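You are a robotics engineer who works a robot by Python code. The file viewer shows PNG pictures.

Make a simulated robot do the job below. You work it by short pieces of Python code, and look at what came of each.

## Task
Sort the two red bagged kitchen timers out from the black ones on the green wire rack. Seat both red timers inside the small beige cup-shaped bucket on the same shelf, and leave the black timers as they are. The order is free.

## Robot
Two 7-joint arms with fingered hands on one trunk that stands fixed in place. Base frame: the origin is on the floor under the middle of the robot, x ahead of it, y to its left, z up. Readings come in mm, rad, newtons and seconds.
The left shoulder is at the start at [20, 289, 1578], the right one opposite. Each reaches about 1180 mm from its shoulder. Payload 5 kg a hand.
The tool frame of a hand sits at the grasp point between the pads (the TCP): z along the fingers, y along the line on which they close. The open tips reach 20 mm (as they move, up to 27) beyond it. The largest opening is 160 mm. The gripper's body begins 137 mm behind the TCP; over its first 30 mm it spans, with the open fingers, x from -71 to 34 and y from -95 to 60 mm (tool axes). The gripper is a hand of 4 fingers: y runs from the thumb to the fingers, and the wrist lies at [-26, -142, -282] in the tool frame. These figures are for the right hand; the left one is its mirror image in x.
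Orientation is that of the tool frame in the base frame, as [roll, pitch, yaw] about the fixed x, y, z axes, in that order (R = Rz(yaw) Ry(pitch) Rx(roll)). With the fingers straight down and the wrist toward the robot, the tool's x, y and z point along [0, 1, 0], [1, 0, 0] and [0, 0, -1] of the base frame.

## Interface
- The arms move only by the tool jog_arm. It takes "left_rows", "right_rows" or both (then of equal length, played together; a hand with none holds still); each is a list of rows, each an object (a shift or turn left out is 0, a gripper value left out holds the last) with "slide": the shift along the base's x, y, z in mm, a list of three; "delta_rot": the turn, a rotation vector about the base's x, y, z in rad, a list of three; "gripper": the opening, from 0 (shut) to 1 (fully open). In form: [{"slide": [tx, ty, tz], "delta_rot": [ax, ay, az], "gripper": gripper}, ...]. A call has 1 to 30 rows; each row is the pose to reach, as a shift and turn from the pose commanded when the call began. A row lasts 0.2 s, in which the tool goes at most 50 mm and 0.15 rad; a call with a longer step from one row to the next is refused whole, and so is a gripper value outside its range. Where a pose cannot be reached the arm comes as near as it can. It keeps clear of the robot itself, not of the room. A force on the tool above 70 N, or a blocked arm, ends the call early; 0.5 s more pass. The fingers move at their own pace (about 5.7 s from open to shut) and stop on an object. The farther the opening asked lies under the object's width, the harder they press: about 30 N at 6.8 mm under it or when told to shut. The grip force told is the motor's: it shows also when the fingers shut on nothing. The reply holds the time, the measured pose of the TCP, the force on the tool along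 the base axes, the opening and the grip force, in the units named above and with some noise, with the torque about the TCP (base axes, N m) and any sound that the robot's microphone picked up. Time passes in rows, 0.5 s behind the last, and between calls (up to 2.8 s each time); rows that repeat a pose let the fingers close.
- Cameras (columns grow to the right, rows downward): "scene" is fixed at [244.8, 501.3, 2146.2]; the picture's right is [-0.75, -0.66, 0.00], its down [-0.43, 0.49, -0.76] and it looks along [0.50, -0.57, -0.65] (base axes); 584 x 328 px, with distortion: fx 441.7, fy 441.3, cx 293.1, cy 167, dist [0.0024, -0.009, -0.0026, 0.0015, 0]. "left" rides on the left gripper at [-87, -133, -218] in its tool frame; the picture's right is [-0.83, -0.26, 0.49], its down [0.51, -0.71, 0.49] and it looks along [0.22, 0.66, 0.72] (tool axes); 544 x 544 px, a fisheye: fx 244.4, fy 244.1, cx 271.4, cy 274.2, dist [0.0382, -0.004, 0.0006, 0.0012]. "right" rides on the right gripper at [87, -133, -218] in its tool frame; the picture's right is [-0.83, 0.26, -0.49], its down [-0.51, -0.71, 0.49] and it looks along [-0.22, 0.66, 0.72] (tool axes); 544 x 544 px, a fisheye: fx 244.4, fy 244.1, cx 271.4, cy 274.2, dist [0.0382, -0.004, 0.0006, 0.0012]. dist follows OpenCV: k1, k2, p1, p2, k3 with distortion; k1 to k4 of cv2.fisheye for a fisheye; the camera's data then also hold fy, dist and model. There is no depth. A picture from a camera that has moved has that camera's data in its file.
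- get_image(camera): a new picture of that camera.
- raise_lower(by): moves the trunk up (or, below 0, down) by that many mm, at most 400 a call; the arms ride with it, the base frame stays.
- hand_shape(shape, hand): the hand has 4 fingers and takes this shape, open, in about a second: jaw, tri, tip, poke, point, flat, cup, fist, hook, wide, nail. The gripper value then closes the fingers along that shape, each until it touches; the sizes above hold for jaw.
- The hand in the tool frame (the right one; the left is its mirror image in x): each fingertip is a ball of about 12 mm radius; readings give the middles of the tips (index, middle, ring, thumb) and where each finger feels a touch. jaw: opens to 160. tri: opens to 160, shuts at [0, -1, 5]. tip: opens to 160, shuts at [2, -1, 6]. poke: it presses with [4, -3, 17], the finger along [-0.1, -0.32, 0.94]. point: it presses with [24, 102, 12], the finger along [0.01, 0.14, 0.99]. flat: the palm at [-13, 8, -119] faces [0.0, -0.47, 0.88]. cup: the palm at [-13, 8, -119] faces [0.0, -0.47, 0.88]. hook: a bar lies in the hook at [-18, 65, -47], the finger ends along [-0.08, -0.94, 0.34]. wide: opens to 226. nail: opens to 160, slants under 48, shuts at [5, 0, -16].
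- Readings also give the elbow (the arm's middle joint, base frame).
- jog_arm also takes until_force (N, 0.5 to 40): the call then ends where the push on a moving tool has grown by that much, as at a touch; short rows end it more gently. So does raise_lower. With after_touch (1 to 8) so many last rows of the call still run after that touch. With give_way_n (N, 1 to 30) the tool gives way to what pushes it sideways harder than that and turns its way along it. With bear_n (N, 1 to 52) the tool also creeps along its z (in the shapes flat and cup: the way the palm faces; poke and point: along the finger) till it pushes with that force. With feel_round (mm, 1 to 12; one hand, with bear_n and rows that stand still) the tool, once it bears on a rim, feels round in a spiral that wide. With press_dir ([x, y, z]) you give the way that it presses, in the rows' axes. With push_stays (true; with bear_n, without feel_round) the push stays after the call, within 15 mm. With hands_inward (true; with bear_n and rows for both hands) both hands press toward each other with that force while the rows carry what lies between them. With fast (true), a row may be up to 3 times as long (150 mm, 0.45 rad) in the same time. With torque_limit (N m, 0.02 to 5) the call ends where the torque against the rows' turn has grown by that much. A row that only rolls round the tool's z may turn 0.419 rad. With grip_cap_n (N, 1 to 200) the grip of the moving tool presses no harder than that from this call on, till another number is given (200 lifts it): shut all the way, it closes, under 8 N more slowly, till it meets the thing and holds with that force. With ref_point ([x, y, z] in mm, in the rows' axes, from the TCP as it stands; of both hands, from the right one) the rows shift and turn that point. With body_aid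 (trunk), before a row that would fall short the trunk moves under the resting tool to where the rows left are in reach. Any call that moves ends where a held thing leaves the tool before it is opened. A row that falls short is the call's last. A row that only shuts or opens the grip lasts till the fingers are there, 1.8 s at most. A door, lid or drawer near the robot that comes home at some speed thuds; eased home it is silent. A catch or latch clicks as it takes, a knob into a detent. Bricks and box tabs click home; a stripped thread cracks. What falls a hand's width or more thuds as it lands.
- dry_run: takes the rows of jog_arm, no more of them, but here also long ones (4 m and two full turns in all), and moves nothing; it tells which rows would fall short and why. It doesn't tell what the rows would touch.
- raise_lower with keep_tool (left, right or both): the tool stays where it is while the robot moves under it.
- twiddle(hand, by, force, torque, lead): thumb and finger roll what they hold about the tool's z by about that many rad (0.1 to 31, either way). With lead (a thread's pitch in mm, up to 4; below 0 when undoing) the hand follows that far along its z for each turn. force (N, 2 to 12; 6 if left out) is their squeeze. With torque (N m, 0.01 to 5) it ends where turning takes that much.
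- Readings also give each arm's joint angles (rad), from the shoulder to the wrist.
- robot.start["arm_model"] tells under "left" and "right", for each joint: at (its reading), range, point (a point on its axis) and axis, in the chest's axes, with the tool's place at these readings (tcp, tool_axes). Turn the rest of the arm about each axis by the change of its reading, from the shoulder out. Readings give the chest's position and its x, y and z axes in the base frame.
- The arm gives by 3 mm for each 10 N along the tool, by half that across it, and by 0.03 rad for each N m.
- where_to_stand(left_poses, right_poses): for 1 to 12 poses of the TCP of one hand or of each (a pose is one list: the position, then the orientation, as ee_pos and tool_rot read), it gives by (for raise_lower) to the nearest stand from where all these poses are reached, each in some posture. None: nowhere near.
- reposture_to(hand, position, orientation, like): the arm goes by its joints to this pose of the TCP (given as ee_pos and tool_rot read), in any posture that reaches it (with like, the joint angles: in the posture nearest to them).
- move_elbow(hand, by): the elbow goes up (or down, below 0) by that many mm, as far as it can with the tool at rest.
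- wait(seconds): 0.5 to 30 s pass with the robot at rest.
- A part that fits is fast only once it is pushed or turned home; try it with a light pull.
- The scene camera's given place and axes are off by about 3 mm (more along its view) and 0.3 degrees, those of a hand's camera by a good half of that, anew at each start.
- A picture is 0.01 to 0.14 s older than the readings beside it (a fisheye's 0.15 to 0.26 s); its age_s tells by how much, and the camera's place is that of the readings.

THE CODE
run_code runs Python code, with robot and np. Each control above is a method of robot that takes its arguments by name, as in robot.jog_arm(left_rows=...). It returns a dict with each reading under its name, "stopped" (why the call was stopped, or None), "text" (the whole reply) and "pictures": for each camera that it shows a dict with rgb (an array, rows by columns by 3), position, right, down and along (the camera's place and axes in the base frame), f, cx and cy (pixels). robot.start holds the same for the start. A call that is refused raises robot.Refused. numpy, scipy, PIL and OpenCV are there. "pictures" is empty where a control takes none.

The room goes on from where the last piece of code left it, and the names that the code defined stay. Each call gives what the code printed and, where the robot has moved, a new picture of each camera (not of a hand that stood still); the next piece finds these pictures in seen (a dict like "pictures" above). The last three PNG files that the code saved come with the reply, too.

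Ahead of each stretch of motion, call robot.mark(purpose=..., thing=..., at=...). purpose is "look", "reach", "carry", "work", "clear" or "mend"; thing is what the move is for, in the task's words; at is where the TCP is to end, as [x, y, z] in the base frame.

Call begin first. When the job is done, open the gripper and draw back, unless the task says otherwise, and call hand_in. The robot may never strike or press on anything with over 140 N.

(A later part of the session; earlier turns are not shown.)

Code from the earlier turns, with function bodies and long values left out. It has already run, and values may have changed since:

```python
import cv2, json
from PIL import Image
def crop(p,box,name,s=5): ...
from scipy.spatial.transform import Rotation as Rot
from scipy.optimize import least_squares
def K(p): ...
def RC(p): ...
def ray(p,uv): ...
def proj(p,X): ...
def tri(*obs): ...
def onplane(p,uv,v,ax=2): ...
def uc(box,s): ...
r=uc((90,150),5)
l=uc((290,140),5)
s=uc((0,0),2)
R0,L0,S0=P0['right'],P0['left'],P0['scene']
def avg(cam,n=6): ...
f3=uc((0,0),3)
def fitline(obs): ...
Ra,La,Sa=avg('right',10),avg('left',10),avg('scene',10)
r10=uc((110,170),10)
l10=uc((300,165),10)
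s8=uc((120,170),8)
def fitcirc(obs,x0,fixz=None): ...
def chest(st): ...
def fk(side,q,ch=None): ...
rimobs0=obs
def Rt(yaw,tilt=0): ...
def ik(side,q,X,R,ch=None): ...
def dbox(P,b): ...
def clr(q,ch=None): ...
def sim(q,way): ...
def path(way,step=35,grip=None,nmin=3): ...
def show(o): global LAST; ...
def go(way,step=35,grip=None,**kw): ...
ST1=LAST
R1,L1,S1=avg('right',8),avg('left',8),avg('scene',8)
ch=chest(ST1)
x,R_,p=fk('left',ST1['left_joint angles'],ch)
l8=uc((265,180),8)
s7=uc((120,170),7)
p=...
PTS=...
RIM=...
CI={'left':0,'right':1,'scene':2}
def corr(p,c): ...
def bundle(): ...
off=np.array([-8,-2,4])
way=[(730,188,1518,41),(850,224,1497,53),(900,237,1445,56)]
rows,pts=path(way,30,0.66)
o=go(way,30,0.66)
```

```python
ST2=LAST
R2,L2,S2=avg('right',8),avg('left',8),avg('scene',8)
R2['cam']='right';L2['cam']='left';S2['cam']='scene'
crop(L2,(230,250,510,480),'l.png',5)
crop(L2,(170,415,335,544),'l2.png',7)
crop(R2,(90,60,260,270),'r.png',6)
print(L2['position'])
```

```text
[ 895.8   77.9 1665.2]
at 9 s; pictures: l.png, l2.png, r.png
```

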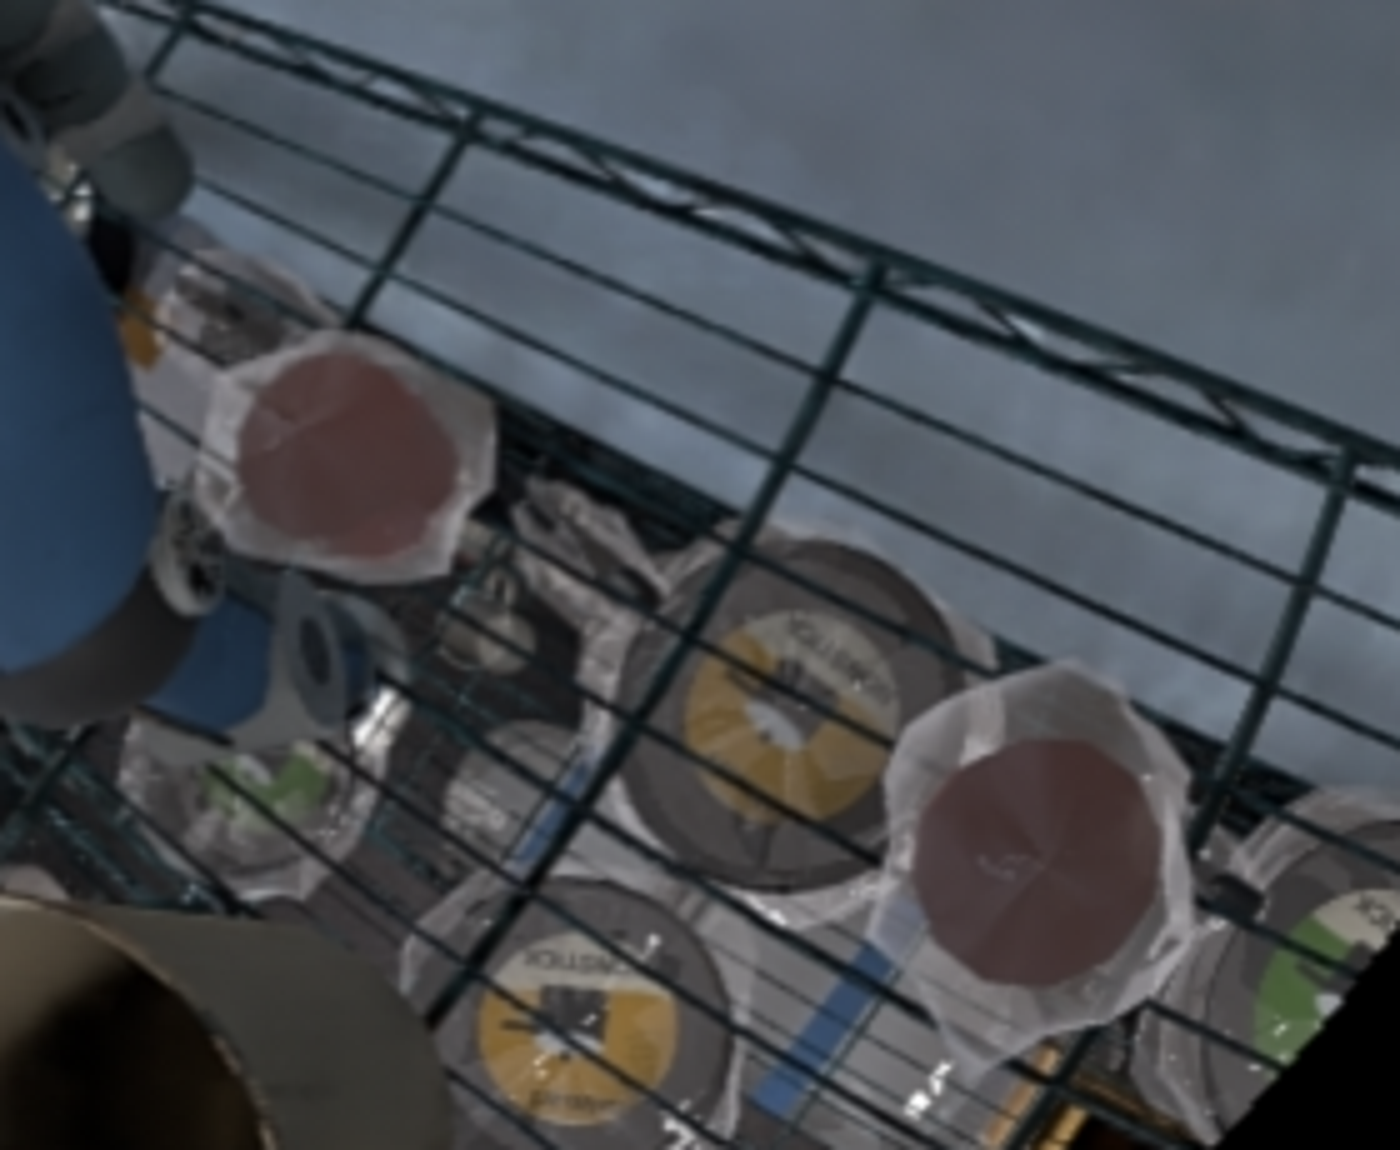

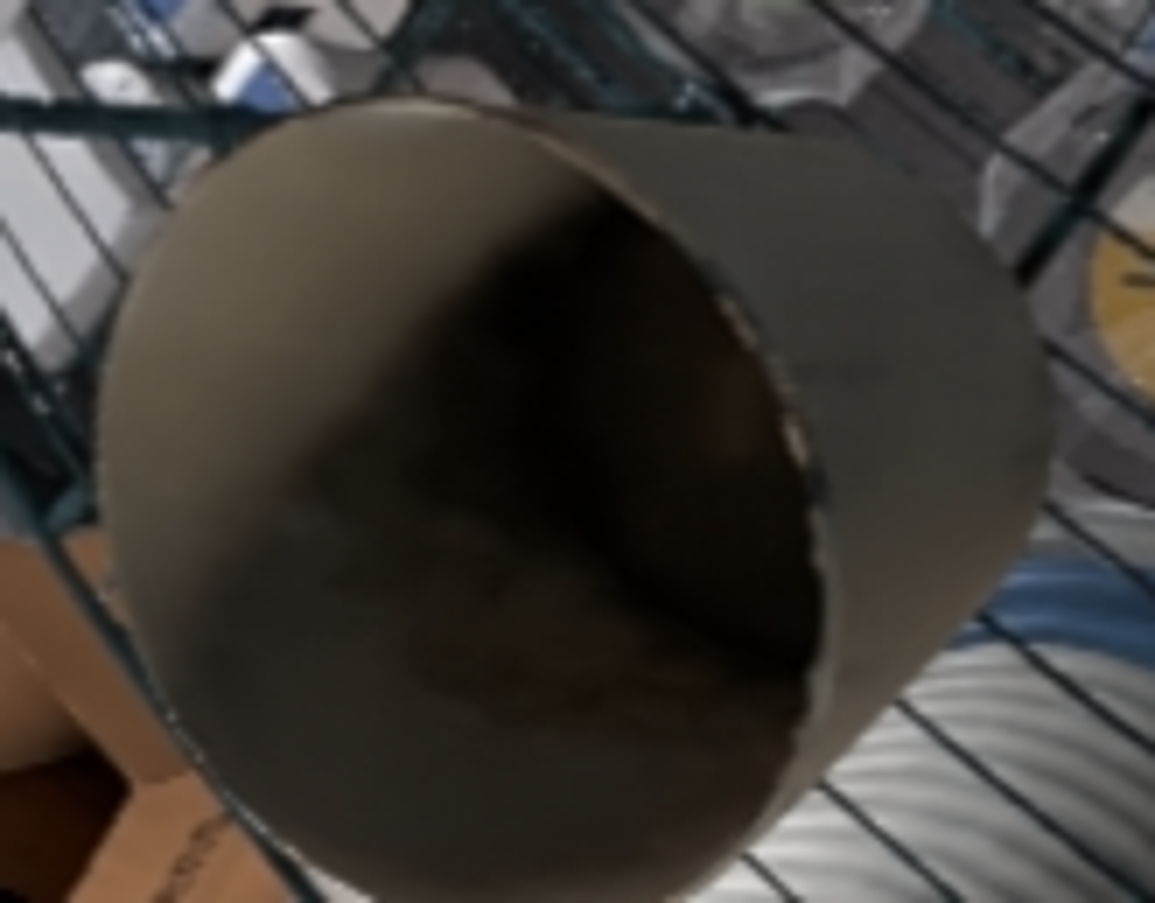

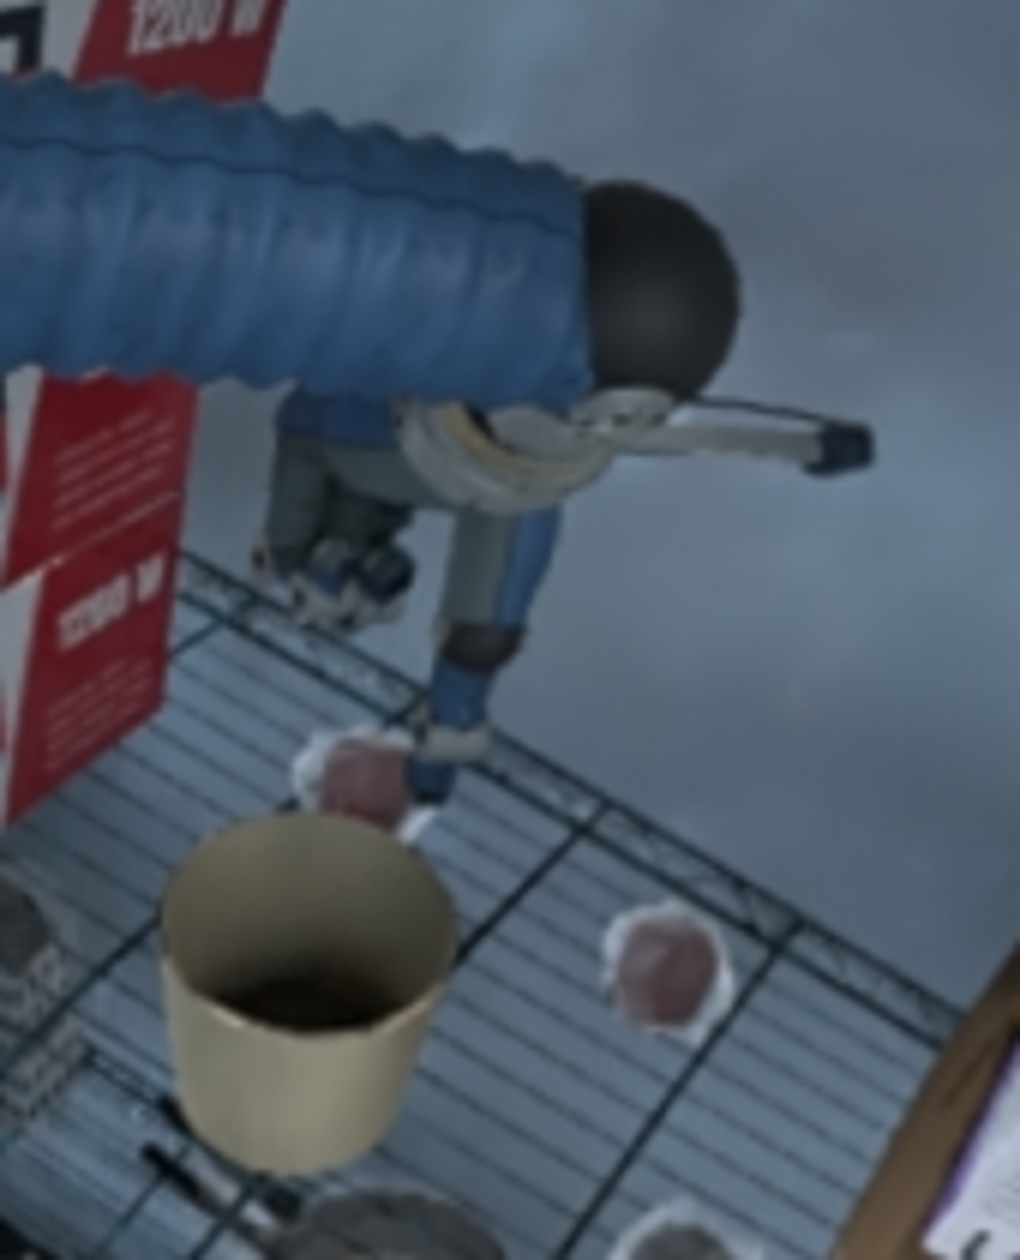

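```python
m5=uc((230,250),5); m7=uc((170,415),7)
PTS['A'].append((L2,m5(347,454))); PTS['B'].append((L2,m5(1038,862)))
PTS['rib0'].append((L2,m5(476,108))); PTS['rib1'].append((L2,m5(881,259))); PTS['rib2'].append((L2,m5(1350,448)))
RIM+=[(L2,m7(*a)) for a in [(98,450),(130,290),(210,170),(330,105),(440,98),(560,140),(690,250),(790,405),(833,560),(815,720),(745,850),(290,868),(180,735),(120,590)]]
CC=bundle()
c2=corr(L2,CC)
for nm,pp in {'bagA':[(215,378),(330,328),(420,355),(492,405),(494,485),(445,575),(365,582),(240,552),(200,500)],'bagB':[(1068,660),(1125,695),(1188,780),(1195,930),(1130,1010),(975,1070),(915,1015),(872,950),(885,780),(945,700)],'B':[(1090,742),(1160,830),(1145,930),(1045,988),(935,945),(914,860),(965,765)]}.items():
    print(nm,np.array([onplane(c2,m5(*a),1372)[:2] for a in pp]).tolist())
Rc=Rot.from_euler('xyz',ST2['left_tool_rot']).as_matrix(); tips=np.array(ST2['left_ee_pos'])+np.array(ST2['left_fingertips'])@Rc.T
print(tips,(proj(c2,tips)-[230,250]+.5)*5,(proj(corr(R2,CC),tips)-[90,60]+.5)*6)
```

```text
cam [[ 0.999  0.181 -1.095 -1.273  1.941 -0.076]
 [ 1.709  0.059  1.205 -2.185  3.164  1.898]
 [-0.815 -0.368  3.895  6.644  1.499  2.835]]
rim [ 735.638  158.057 1456.722   64.342]
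A [ 901.827  236.419 1369.391]
B [ 898.334   37.77  1368.502]
rib1 [1019.548  138.819 1342.788]
rib2 [1018.99     1.979 1343.609]
rib0 [1016.913  273.618 1346.26 ]
boxtop [ 609.328 -114.059 1585.538]
boxback [ 959.861 -112.234 1583.995]
boxbot [ 611.865 -114.066 1350.644]
[-0.1  0.7 -0.9 -0.5  0.3 -0.5  0.2  0.8  1.3  0.1  0.6 -0.4  0.8  0.8  0.7 -1.1 -1.3 -0.8  0.2  0.3  1.1  0.4  0.5 -0.1 -0.7  0.  -0.1 -0.5 -0.8  0.   0.9
  1.2  0.6  0.3 -1.2 -0.8  0.6 -0.2  0.3 -0.4 -0.8  0.5 -0.5 -0.6  0.4  0.7  0.3 -0.5  1.7 -0.3 -1.2  0.9 -0.9  0.7  0.2  0.2 -0.3 -1.2 -0.3  0.7 -0.5 -0.6
  0.5 -0.3 -0.3  0.3 -0.1 -1.  -0.3 -0.3 -0.2  0.4 -0.1 -0.   0.8  0.7  0.9  1.3  0.2  0.1 -0.1 -0.1 -0.2  0.3  1.1  0.4 -0.9 -0.6 -0.7 -0.  -0.3  0.5  1.7
  0.9 -0.4 -0.5 -1.1 -0.7  0.6  0.6  0.5  0.3 -0.6 -0.4 -0.  -0.3 -0.3  0.3  0.5  0.8  0.4 -0.6 -0.6 -0.3 -0.9 -0.5  1.6 -0.1 -1.1]
bagA [[900.9, 286.1], [930.1, 261.8], [935.3, 232.6], [932.4, 206.7], [914.5, 194.6], [888.7, 193.1], [876.3, 210.8], [863.9, 247.1], [869.2, 267.3]]
bagB [[939.2, 52.3], [937.6, 37.1], [927.2, 15.7], [900.2, -1.5], [879.9, 2.4], [854.1, 24.8], [858.1, 42.9], [865.5, 58.8], [898.5, 76.2], [919.8, 73.1]]
B [[925.5, 39.6], [915.4, 16.3], [895.7, 8.6], [875.9, 21.5], [872.9, 47.6], [886.5, 61.5], [909.3, 62.1]]
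[[ 933.976  288.941 1440.032]
 [ 881.003  239.458 1518.932]
 [ 854.68   251.937 1532.172]
 [ 860.077  181.018 1440.972]] [[ 149.17   177.053]
 [ -64.877  314.483]
 [-229.879  378.447]
 [ 301.347  665.24 ]] [[345.691 617.956]
 [385.622 576.608]
 [334.966 563.45 ]
 [426.39  778.501]]
at 9 s; pictures: none, as the robot has not moved
```

```python
robot.mark(purpose='reach',thing='first red bagged kitchen timer',at=[901.5,236.4,1375])
o=go([(904,238,1374,56)],14,until_force=6)
if not o['stopped']:
    o=robot.jog_arm(left_rows=[{'gripper':0.0}]*2,grip_cap_n=10); show(o)
```

```text
stopped: None
time: 12.5
left_ee_pos: [902.0, 237.1, 1375.0]
left_tool_rot: [-3.139, -0.002, 2.543]
left_wrist_force: [-0.4, -0.5, -0.2]
left_torque: [0.05, -0.02, 0.01]
left_finger_gap: 105.5
left_finger_force: 0.1
left_shape: tip
left_fingertips: [[-0.1, 64.8, 5.8], [16.0, -6.1, -72.9], [44.8, -10.6, -86.1], [0.4, -66.0, 5.2]]
left_joint angles: [1.977, 0.185, 0.909, 1.005, -1.567, -1.396, 1.716]
left_elbow: [436.8, 343.9, 1734.8]
right_ee_pos: [485.5, -154.3, 1715.2]
left joints allow a turn about the tool's z of: [2.094, -0.349]
trunk travel left (down, up): [-580.0, 110.0]
chest position: [13.4, -0.4, 1577.1]
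chest axes: [[1.0, 0.0, -0.008], [0.0, 1.0, 0.0007], [0.008, -0.0007, 1.0]]
stopped: None
time: 14.8
left_ee_pos: [901.9, 237.2, 1375.1]
left_tool_rot: [-3.141, -0.001, 2.543]
left_wrist_force: [0.4, 0.3, 0.1]
left_mean force: [0.0, 0.03, -0.02]
left_torque: [0.01, 0.01, -0.01]
left_finger_gap: 72.9
left_finger_force: 10.0
left_shape: tip
left_fingertips: [[0.3, 47.0, 5.4], [15.9, -5.7, -88.9], [45.6, -9.0, -100.3], [-0.3, -53.5, 4.7]]
left_touch: [[2.5, 38.0, 6.7], -, -, [0.5, -43.1, 3.1]]
left_joint angles: [1.976, 0.185, 0.908, 1.002, -1.567, -1.395, 1.714]
left_elbow: [436.8, 342.2, 1734.4]
right_ee_pos: [485.5, -154.4, 1715.3]
left joints allow a turn about the tool's z of: [2.094, -0.349]
trunk travel left (down, up): [-580.0, 110.0]
chest position: [13.4, -0.4, 1577.2]
chest axes: [[1.0, 0.0, -0.008], [0.0, 1.0, 0.0007], [0.008, -0.0007, 1.0]]
at 15 s; pictures: scene, left
```

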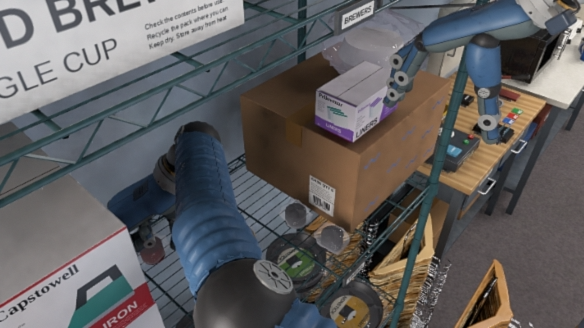

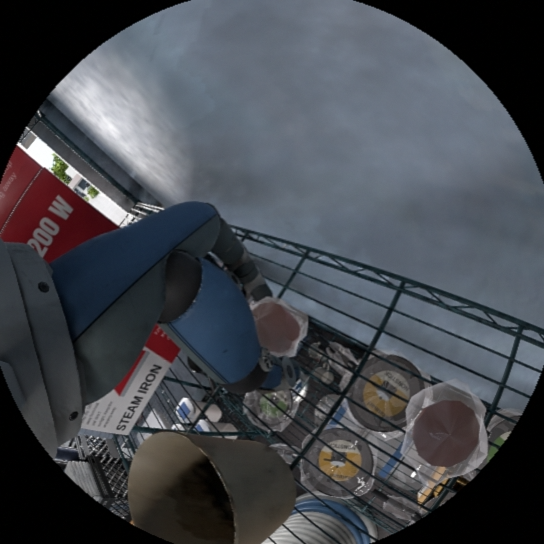

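```python
ST3=LAST
R3,L3,S3=avg('right',8),avg('left',8),avg('scene',8)
R3['cam']='right';L3['cam']='left';S3['cam']='scene'
def pose(st): return np.array(st['left_ee_pos']),Rot.from_euler('xyz',st['left_tool_rot']).as_matrix()
def over(p,box,name,s,lines=(),gain=1.3):
    im=Image.fromarray(np.clip(255*(np.asarray(p['rgb'])/255.)**(1/gain),0,255).astype(np.uint8)).crop(box)
    a=np.array(im.resize((im.width*s,im.height*s),Image.BICUBIC))
    for P,col in lines:
        for u in (proj(corr(p,CC),P)-box[:2]+.5)*s: cv2.circle(a,(int(u[0]),int(u[1])),2,col,-1)
    Image.fromarray(a).save(name)
X3,Q3=pose(ST3)
g=[(X3+np.array([[0,y,z] for z in range(5,-140,-20)])@Q3.T,c) for y,c in((47,(255,255,0)),(-53.5,(0,255,0)))]
over(L3,(140,190,340,420),'l.png',6,g)
over(R3,(100,100,220,260),'r.png',8,g)
over(S3,(90,150,210,280),'s.png',8,g)
```

```text
at 15 s; pictures: l.png, r.png, s.png
```

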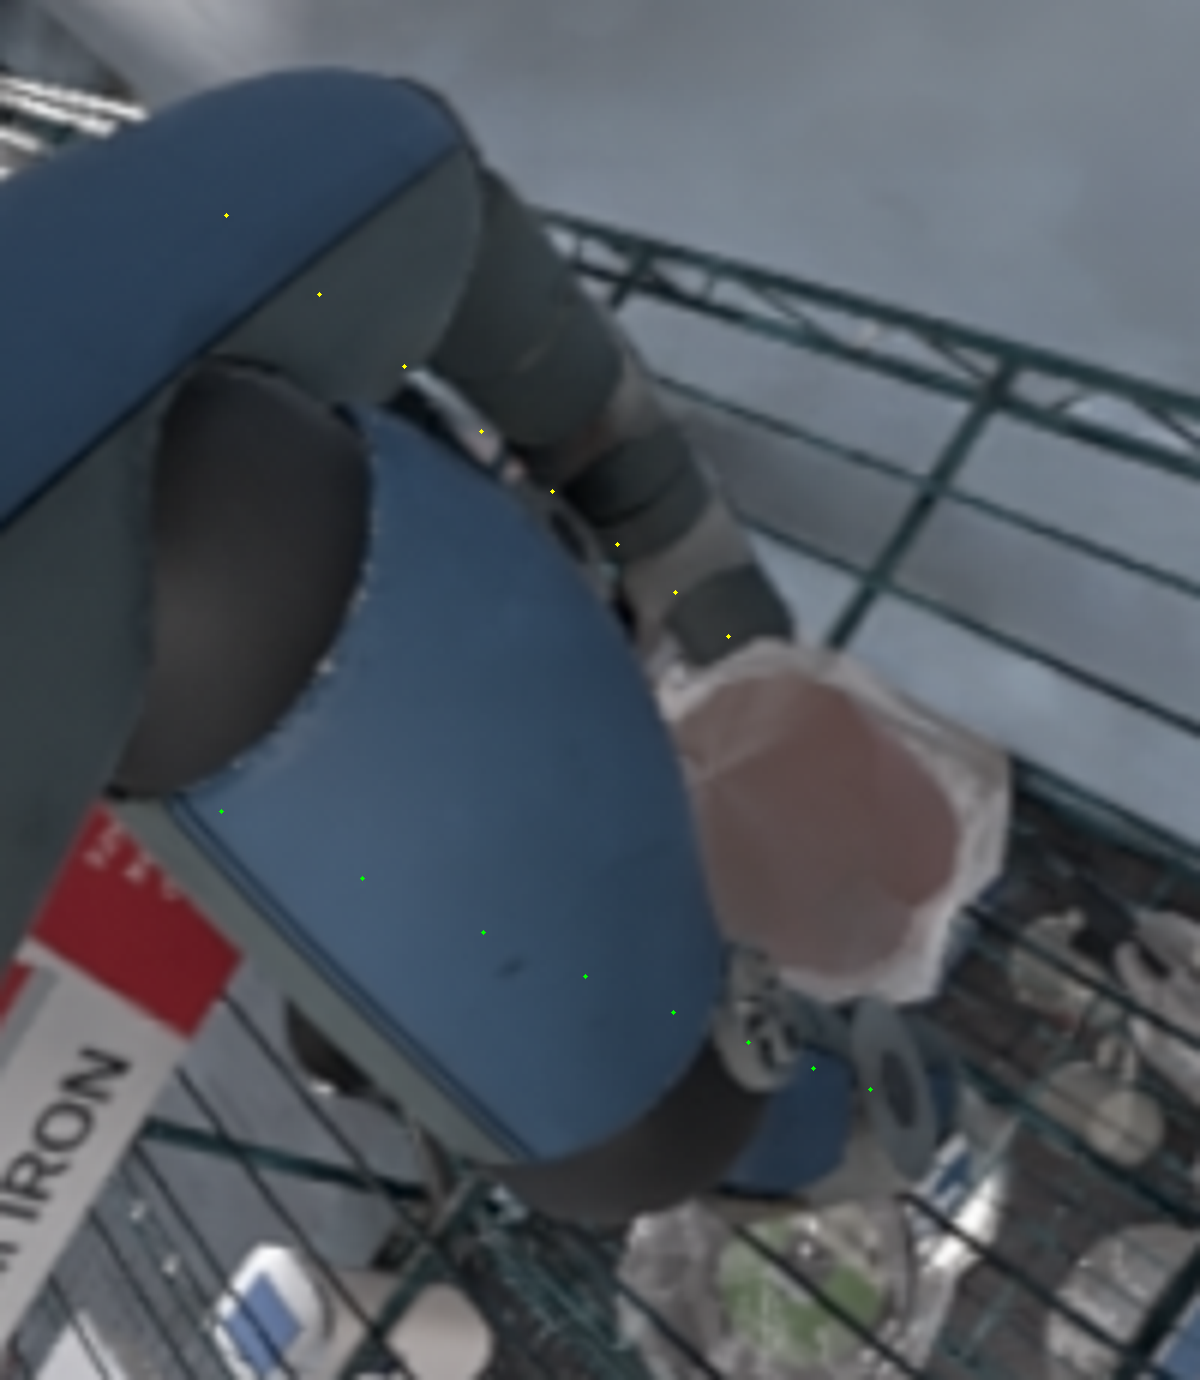

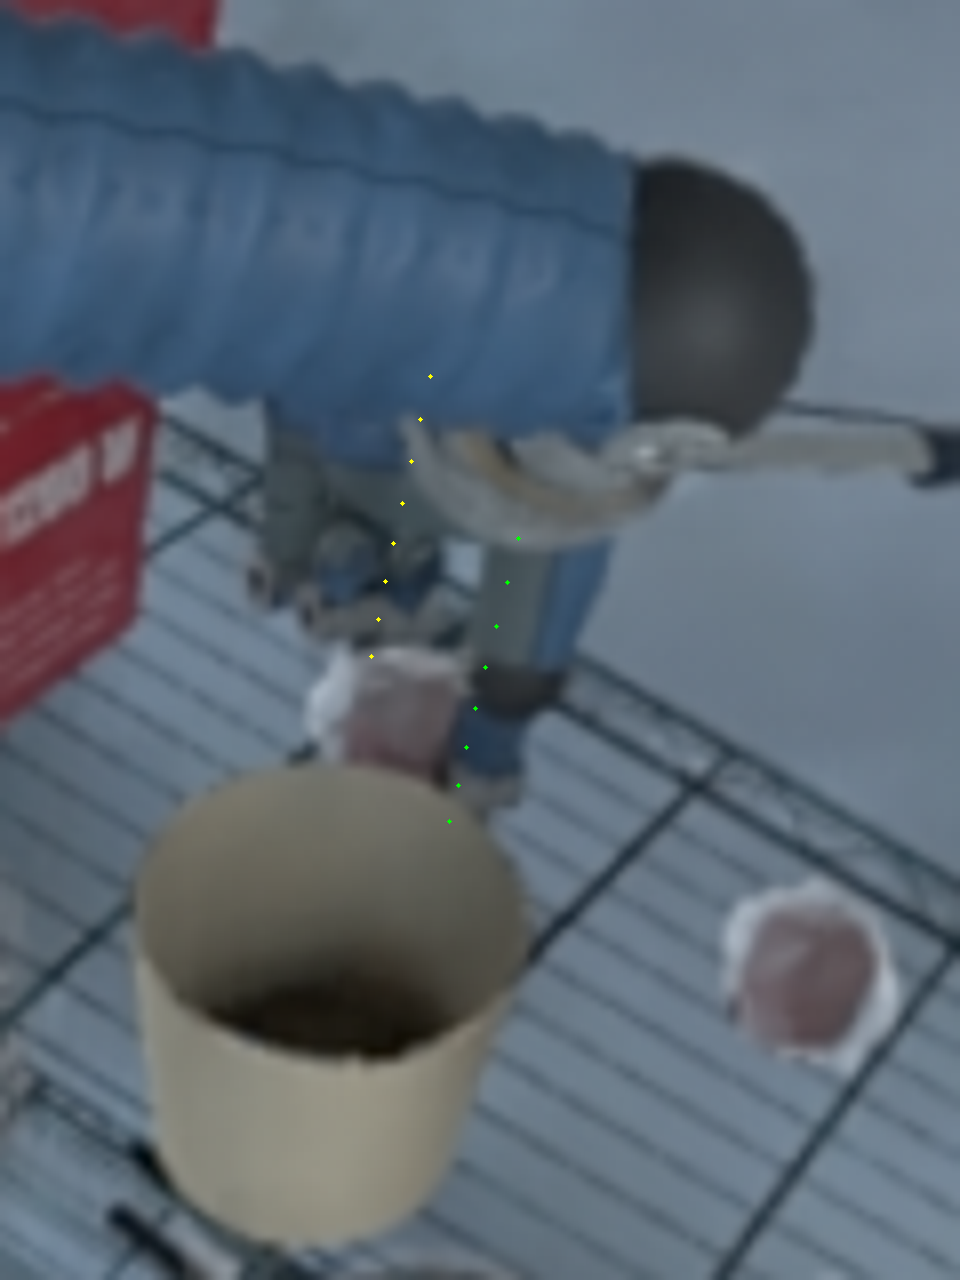

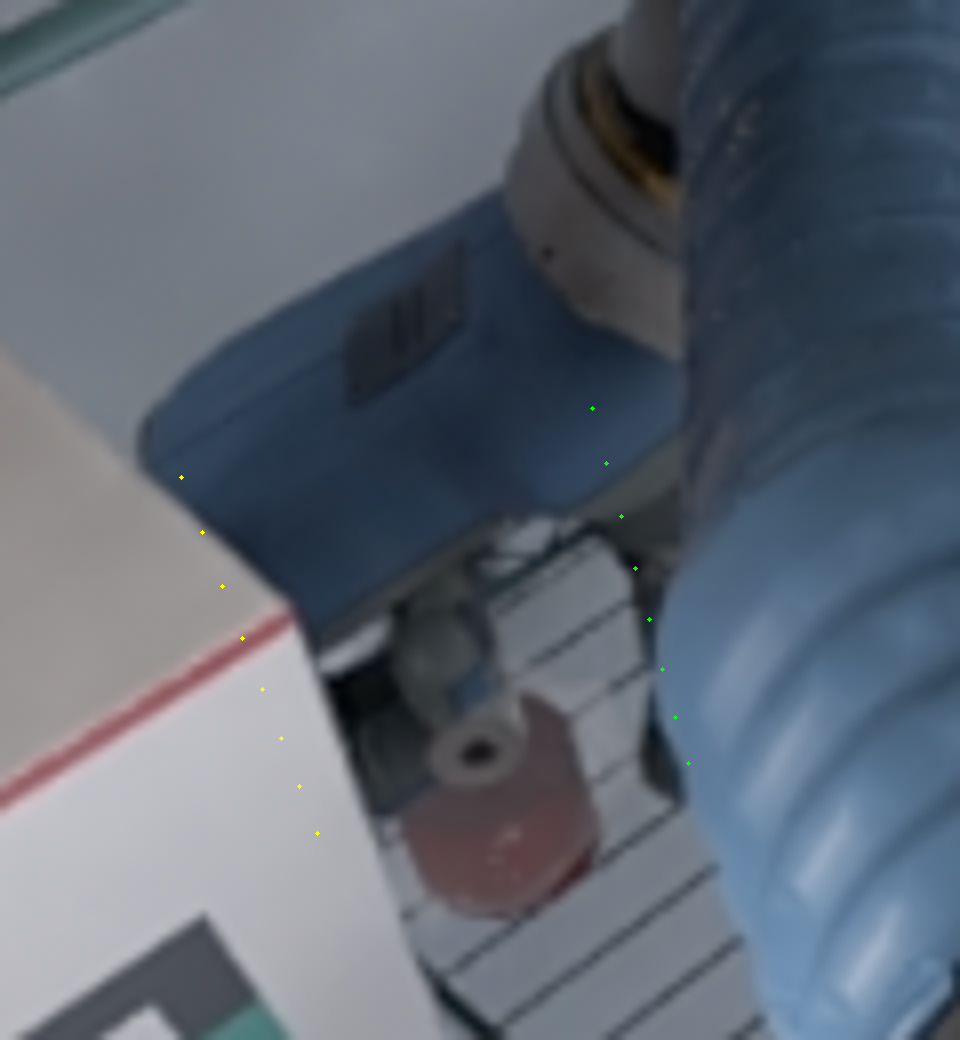

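```python
def ontool(p,uv,X,Q,v,ax=0):
    o,d=ray(corr(p,CC),uv); o=Q.T@(o-X); d=Q.T@d; return (o+d*(v-o[ax])/d[ax]).round(1)
a6=uc((140,190),6); b8=uc((100,100),8)
for xx in(-12,-16,-20): print(xx,'IP',ontool(L3,a6(895,1085),X3,Q3,xx),'MCP',ontool(L3,a6(772,1035),X3,Q3,xx),'IP disc edge',ontool(L3,a6(915,1178),X3,Q3,xx))
print('R IP',ontool(R3,b8(487,785),X3,Q3,0),'MCP',ontool(R3,b8(517,685),X3,Q3,0),'meta',ontool(R3,b8(545,570),X3,Q3,0))
print('index',[ontool(L3,a6(*u),X3,Q3,0) for u in[(730,630),(680,560),(600,430),(500,290)]])
bagA=np.array([ontool(L3,a6(*u),X3,Q3,5.5,2) for u in[(668,690),(760,640),(840,652),(900,690),(1008,755),(1005,870),(935,995),(830,1000)]]);print(bagA)
bagA0=np.array([[900.9, 286.1], [930.1, 261.8], [935.3, 232.6], [932.4, 206.7], [914.5, 194.6], [888.7, 193.1], [876.3, 210.8], [863.9, 247.1], [869.2, 267.3]])
print(((np.c_[bagA0,np.full(9,1370)]-X3)@Q3).round())
over(L3,(390,365,500,495),'l.png',8)
over(L3,(115,420,310,544),'l2.png',6,[(np.c_[735.6+64.3*np.cos(np.arange(40)*np.pi/20),158+64.3*np.sin(np.arange(40)*np.pi/20),np.full(40,1456.7)],(0,255,0)),(np.c_[735.6+52*np.cos(np.arange(40)*np.pi/20),158+52*np.sin(np.arange(40)*np.pi/20),np.full(40,1351)],(255,255,0))],gain=1.8)
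```

```text
-12 IP [-12.  -61.7 -14.7] MCP [-12.  -61.5 -52.1] IP disc edge [-12.  -77.8 -18.8]
-16 IP [-16.  -65.5 -25.2] MCP [-16.  -65.2 -60.7] IP disc edge [-16.  -80.7 -29.1]
-20 IP [-20.  -69.2 -35.7] MCP [-20.  -69.  -69.3] IP disc edge [-20.  -83.6 -39.4]
R IP [  0.  -76.  -36.2] MCP [  0.  -79.5 -89.2] meta [   0.   -77.5 -139.8]
index [array([ 0. , 49.7,  7.1]), array([ 0. , 60. , -8.1]), array([  0. ,  82.6, -29.6]), array([  0. , 101.4, -59.3])]
[[ 16.5  43.    5.5]
 [ -6.2  42.2   5.5]
 [-21.3  29.6   5.5]
 [-29.7  15.    5.5]
 [-43.8  -8.4   5.5]
 [-35.5 -28.    5.5]
 [-16.2 -42.9   5.5]
 [  2.2 -35.2   5.5]]
[[ 28.  40.   5.]
 [ -9.  36.   5.]
 [-30.  15.   5.]
 [-42.  -8.   5.]
 [-34. -28.   5.]
 [-14. -44.   5.]
 [  6. -36.   5.]
 [ 37. -13.   5.]
 [ 44.   6.   5.]]
at 15 s; pictures: l.png, l2.png
```

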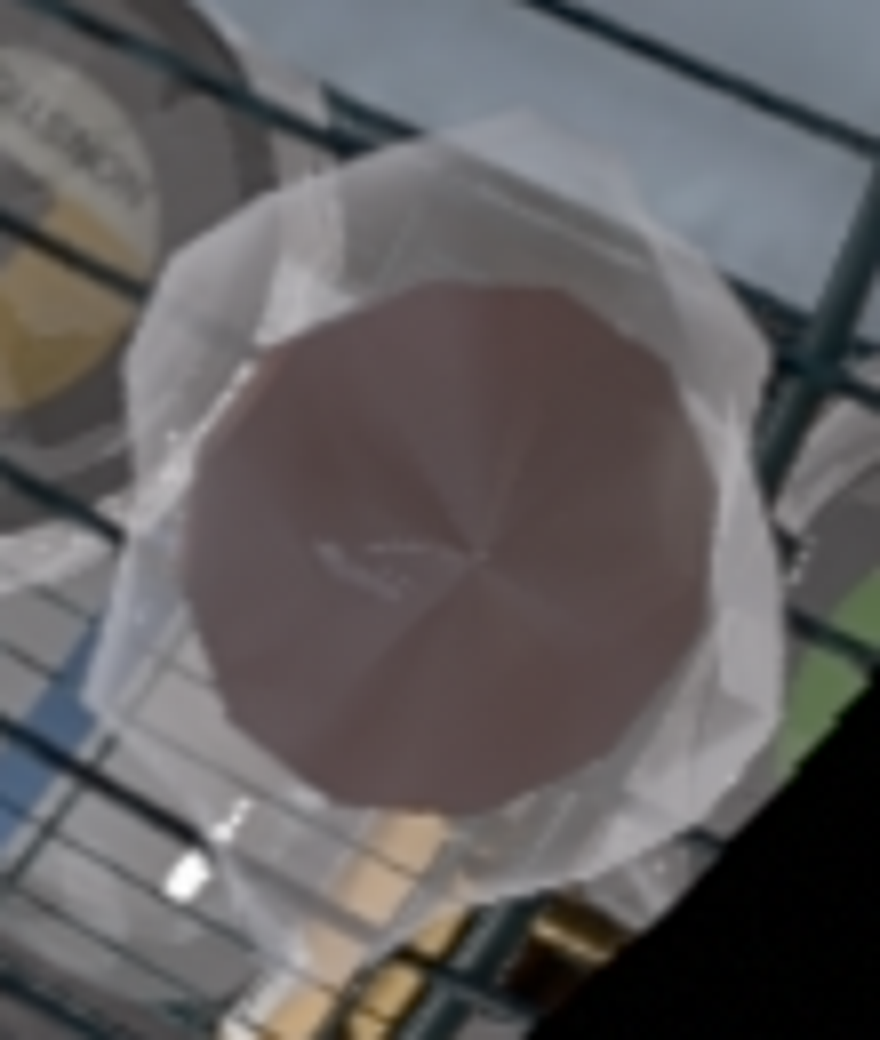

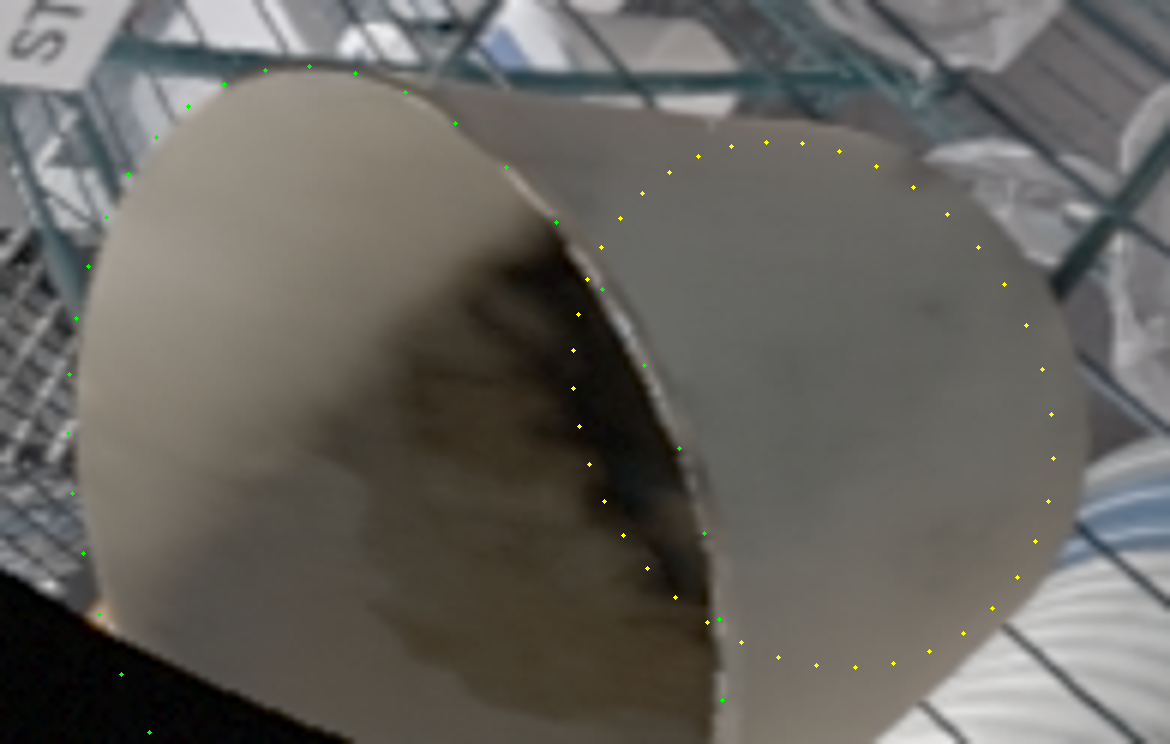

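```python
n6=uc((115,420),6)
RIM+=[(L3,n6(*a)) for a in [(104,610),(82,490),(80,360),(105,235),(160,135),(230,82),(310,65),(400,85),(470,128),(560,228),(640,360),(700,500),(728,630),(730,720)]]
CC=bundle()
def fitell(obs,z0,fix=False):
    def res(v):
        z=z0 if fix else v[2]; out=[]
        for p,uv in obs:
            o,d=ray(corr(p,CC),uv); X=o+d*(z-o[2])/d[2]; a=np.arctan2(X[1]-v[1],X[0]-v[0])
            out.append((np.hypot(X[0]-v[0],X[1]-v[1])-v[3]-v[4]*np.cos(2*a)-v[5]*np.sin(2*a))/(np.linalg.norm(X-o)/p['f']))
        return out
    q=least_squares(res,[735,158,z0,60,0,0]); return q.x,np.std(q.fun)
print('rim',fitell(RIM,1457))
BOT=[(Ra,r10(*a)) for a in [(190,830),(290,862),(390,835)]]+[(La,l10(*a)) for a in [(610,958),(700,972),(800,938),(880,860)]]+[(L1,l8(*a)) for a in [(500,1072),(600,1045),(690,970),(742,870)]]+[(L2,m7(*a)) for a in [(870,155),(970,230),(1040,340),(1054,440),(1030,540)]]+[(L3,n6(*a)) for a in [(880,138),(980,208),(1055,305),(1088,430),(1065,545)]]
print('bottom',fitell(BOT,1351,True),fitell(BOT,1351))
k8=uc((390,365),8)
bagB=np.array([onplane(corr(L3,CC),k8(*u),1370)[:2] for u in[(520,108),(615,165),(715,265),(770,350),(782,560),(780,715),(700,825),(530,890),(315,972),(225,880),(85,700),(125,365),(170,265),(330,170)]]);print(bagB)
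for a in range(-60,61,10):
    d=np.array([np.cos(np.radians(a)),np.sin(np.radians(a))]); print(a,round(np.ptp(bagB@d)),end='; ')
```

```text
cam [[ 1.549 -0.249 -1.438 -2.746  2.095  0.495]
 [ 1.786  0.494  1.203 -2.906  3.374  1.776]
 [-0.567 -0.254  3.549  6.359  1.73   2.643]]
rim [ 735.523  157.631 1455.742   64.428]
A [ 901.955  236.222 1368.256]
B [ 898.552   36.987 1367.244]
rib1 [1020.24   138.381 1341.154]
rib2 [1019.816    1.007 1341.87 ]
rib0 [1017.464  273.58  1344.79 ]
boxtop [ 609.007 -114.614 1584.998]
boxback [ 960.152 -113.01  1582.96 ]
boxbot [ 611.429 -114.74  1349.761]
[-0.3  0.6 -1.  -0.4  0.2 -0.6  0.3  0.9  1.2 -0.1  0.6 -0.5  0.9  0.9  0.9 -1.  -1.4 -0.9  0.2  0.3  1.   0.3  0.4 -0.1 -0.7  0.  -0.1 -0.4 -0.6  0.1  0.8
  1.   0.6  0.3 -1.  -0.8  0.4 -0.2  0.3 -0.5 -1.   0.4 -0.5 -0.5  0.5  0.8  0.3 -0.5  1.6 -0.3 -1.2  0.8 -0.9  0.8  0.1  0.1 -0.3 -1.1 -0.3  0.7 -0.5 -0.6
  0.5 -0.3 -0.3  0.3 -0.1 -1.  -0.3 -0.3 -0.3  0.4 -0.2 -0.1  0.7  0.6  0.8  1.2  0.3  0.2 -0.  -0.1 -0.2  0.2  1.   0.3 -0.8 -0.4 -0.4  0.2 -0.2  0.5  1.6
  0.6 -0.7 -0.8 -1.2 -0.7  0.6  0.7  0.6  0.4 -0.5 -0.4 -0.1  0.4  0.3  0.7  0.6  0.8  0.3 -0.9 -0.9 -0.6 -1.1 -0.4  2.4  0.8 -0.2 -0.2 -1.6 -1.5 -0.5  0.3
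  0.3  0.3  0.5  0.5 -0.8 -1.2 -0.   0.7  0.9]
rim (array([ 735.435,  157.311, 1455.798,   64.572,   -0.126,    0.601]), np.float64(0.5734209408283086))
bottom (array([  735.226,   157.54 , -9479.764,    57.106,     0.433,    -0.571]), np.float64(0.652438986447901)) (array([ 735.781,  157.981, 1345.428,   55.156,   -0.376,   -0.169]), np.float64(0.5823954680050766))
[[940.9  49.7]
 [939.7  37.6]
 [934.8  23. ]
 [929.5  13.5]
 [911.5   2.1]
 [898.   -5.9]
 [885.2  -4.2]
 [872.3   8. ]
 [855.4  22.4]
 [859.   36.1]
 [867.8  59.3]
 [899.5  74.8]
 [910.7  75.9]
 [926.8  65.4]]
-60 72; -50 75; -40 77; -30 76; -20 76; -10 80; 0 86; 10 89; 20 90; 30 88; 40 83; 50 80; 60 82;
at 15 s; pictures: none, as the robot has not moved
```

```python
way=[(900,235,1440,56),(865,216,1493,53),(795,183,1505,45),(739.5,160.5,1497,36)]
rows,pts=path(way,24)
q=np.array(ST3['left_joint angles']);CH=chest(ST3); mn=[]
for p in pts:
    q=ik('left',q,p[:3]+[-4,-6,4],Rt(p[3])); c=clr(q)[4]; mn.append((c['iron'],c['upper']))
print(mn)
assert np.min(mn)>75
robot.mark(purpose='carry',thing='first red bagged kitchen timer into the beige bucket',at=[738,159.5,1471])
o=go(way,24)
```

```text
[(93, 185), (94, 176), (96, 163), (99, 150), (101, 134), (103, 116), (107, 104), (112, 95), (119, 89), (128, 85), (135, 85), (143, 88), (147, 91), (149, 94)]
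stopped: None
time: 18.2
left_ee_pos: [738.7, 158.5, 1498.4]
left_tool_rot: [-3.14, 0.002, 2.204]
left_wrist_force: [-0.3, 0.3, -1.2]
left_torque: [-0.01, -0.01, 0.04]
left_finger_gap: 72.7
left_finger_force: 9.8
left_shape: tip
left_fingertips: [[0.3, 47.0, 5.4], [16.5, -3.7, -92.0], [45.3, -6.4, -103.3], [-0.3, -53.5, 4.7]]
left_touch: [[2.2, 38.0, 7.2], -, -, [-0.4, -42.2, 3.0]]
left_joint angles: [2.3, 0.377, 1.035, 1.63, -1.557, -1.433, 1.745]
left_elbow: [350.6, 428.4, 1848.2]
right_ee_pos: [486.8, -152.9, 1714.5]
left joints allow a turn about the tool's z of: [2.793, -1.396]
trunk travel left (down, up): [-580.0, 110.0]
chest position: [11.6, -0.5, 1576.7]
chest axes: [[1.0, 0.0, -0.007], [0.0, 1.0, 0.0006], [0.007, -0.0006, 1.0]]
at 18 s; pictures: scene, left
```

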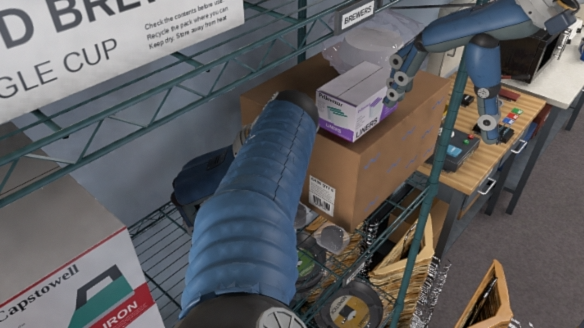

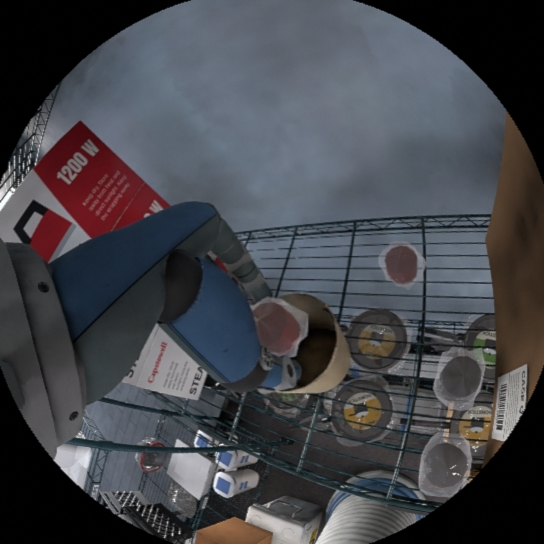

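```python
ST4=LAST
def pics(n=6):
    out=[]
    for c in('right','left','scene'):
        p=avg(c,n);p['cam']=c;out.append(p)
    return out
R4,L4,S4=pics()
def circ(x,y,z,r_,n=40): a=np.arange(n)*2*np.pi/n; return np.c_[x+r_*np.cos(a),y+r_*np.sin(a),np.full(n,z)]
X4,Q4=pose(ST4); tp=X4+np.array(ST4['left_fingertips'])[[0,3]]@Q4.T; print(tp,tp.mean(0))
RIMC=(circ(735.5,157.5,1455.8,64.5),(0,255,0))
over(L4,(230,270,370,410),'l.png',7,[RIMC,(tp,(255,255,0))])
over(R4,(95,150,195,270),'r.png',8,[RIMC,(tp,(255,255,0))])
```

```text
[[ 776.41   186.539 1492.925]
 [ 695.749  126.589 1493.786]] [ 736.08   156.564 1493.355]
at 18 s; pictures: l.png, r.png
```

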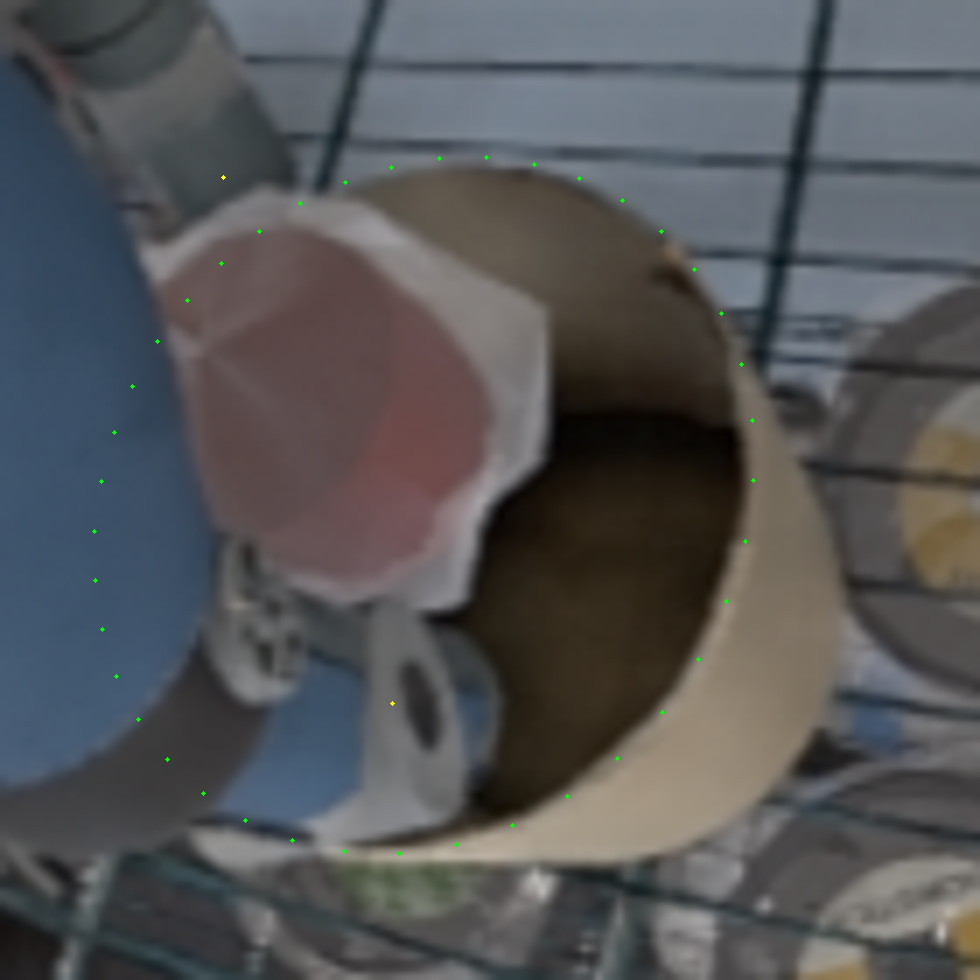

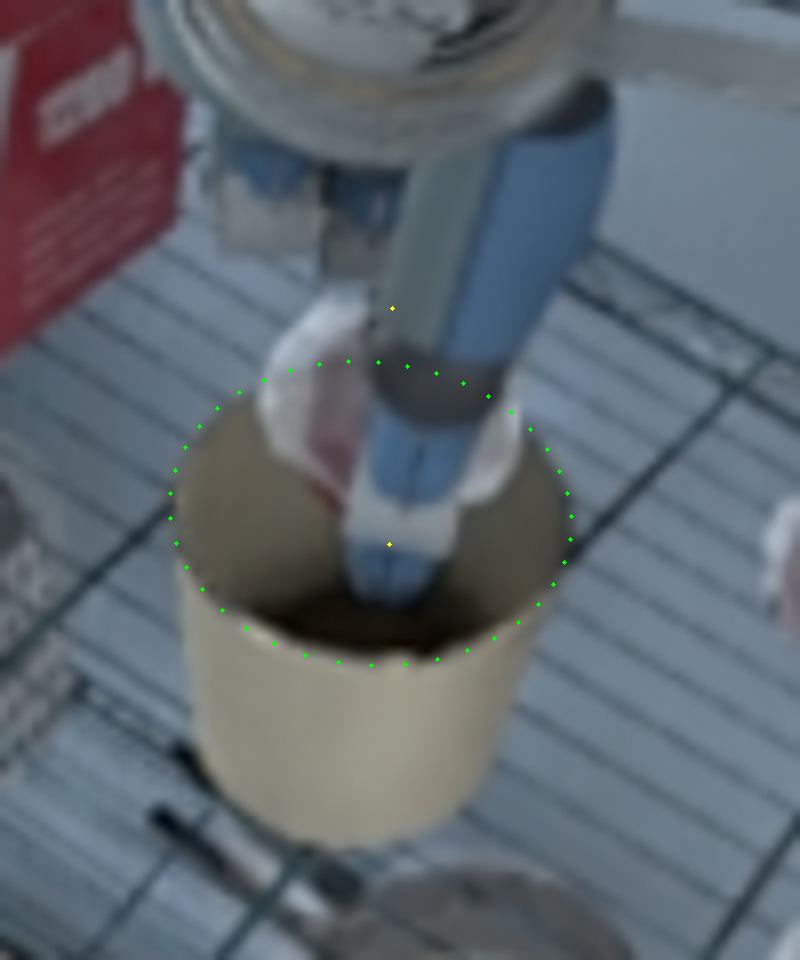

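```python
o=go([(738.5,161,1472.5,36)],6,until_force=2.5)
if not o['stopped']:
    robot.mark(purpose='clear',thing='first red bagged kitchen timer',at=[738,159.5,1474])
    o=robot.jog_arm(left_rows=[{'gripper':0.56}]); show(o)
    R5,L5,S5=pics()
    over(L5,(230,270,380,420),'l.png',7,[RIMC],gain=1.8)
    over(R5,(95,150,195,270),'r.png',8,[RIMC],gain=1.6)
```

```text
stopped: None
time: 20.1
left_ee_pos: [736.8, 159.9, 1474.5]
left_tool_rot: [-3.138, 0.0, 2.204]
left_wrist_force: [0.5, -0.2, -1.7]
left_torque: [-0.02, -0.01, 0.02]
left_finger_gap: 72.7
left_finger_force: 10.2
left_shape: tip
left_fingertips: [[0.3, 47.0, 5.4], [16.5, -3.7, -92.0], [45.3, -6.4, -103.3], [-0.3, -53.5, 4.7]]
left_touch: [[1.9, 38.5, 7.2], -, -, [-1.9, -43.0, 2.9]]
left_joint angles: [2.278, 0.382, 1.025, 1.662, -1.583, -1.415, 1.782]
left_elbow: [355.4, 426.4, 1841.1]
right_ee_pos: [486.4, -152.9, 1714.6]
left joints allow a turn about the tool's z of: [2.967, -1.396]
trunk travel left (down, up): [-580.0, 110.0]
chest position: [11.6, -0.5, 1577.1]
chest axes: [[1.0, 0.0, -0.007], [0.0, 1.0, 0.0006], [0.007, -0.0006, 1.0]]
stopped: None
time: 22.0
left_ee_pos: [736.8, 159.9, 1474.5]
left_tool_rot: [-3.138, 0.002, 2.202]
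left_wrist_force: [-0.2, -1.4, -0.7]
left_mean force: [-0.03, -0.11, 0.31]
left_torque: [0.02, -0.01, 0.01]
left_finger_gap: 88.8
left_finger_force: 0.2
left_shape: tip
left_fingertips: [[0.6, 56.8, 7.6], [15.2, -6.6, -73.8], [45.1, -11.0, -87.0], [0.1, -57.8, 5.0]]
left_joint angles: [2.278, 0.382, 1.025, 1.662, -1.583, -1.415, 1.782]
left_elbow: [357.1, 428.7, 1838.6]
right_ee_pos: [486.3, -152.9, 1714.6]
left joints allow a turn about the tool's z of: [2.967, -1.396]
trunk travel left (down, up): [-580.0, 110.0]
chest position: [11.5, -0.5, 1577.1]
chest axes: [[1.0, 0.0, -0.0069], [0.0, 1.0, 0.0006], [0.0069, -0.0006, 1.0]]
at 22 s; pictures: scene, left, l.png, r.png
```

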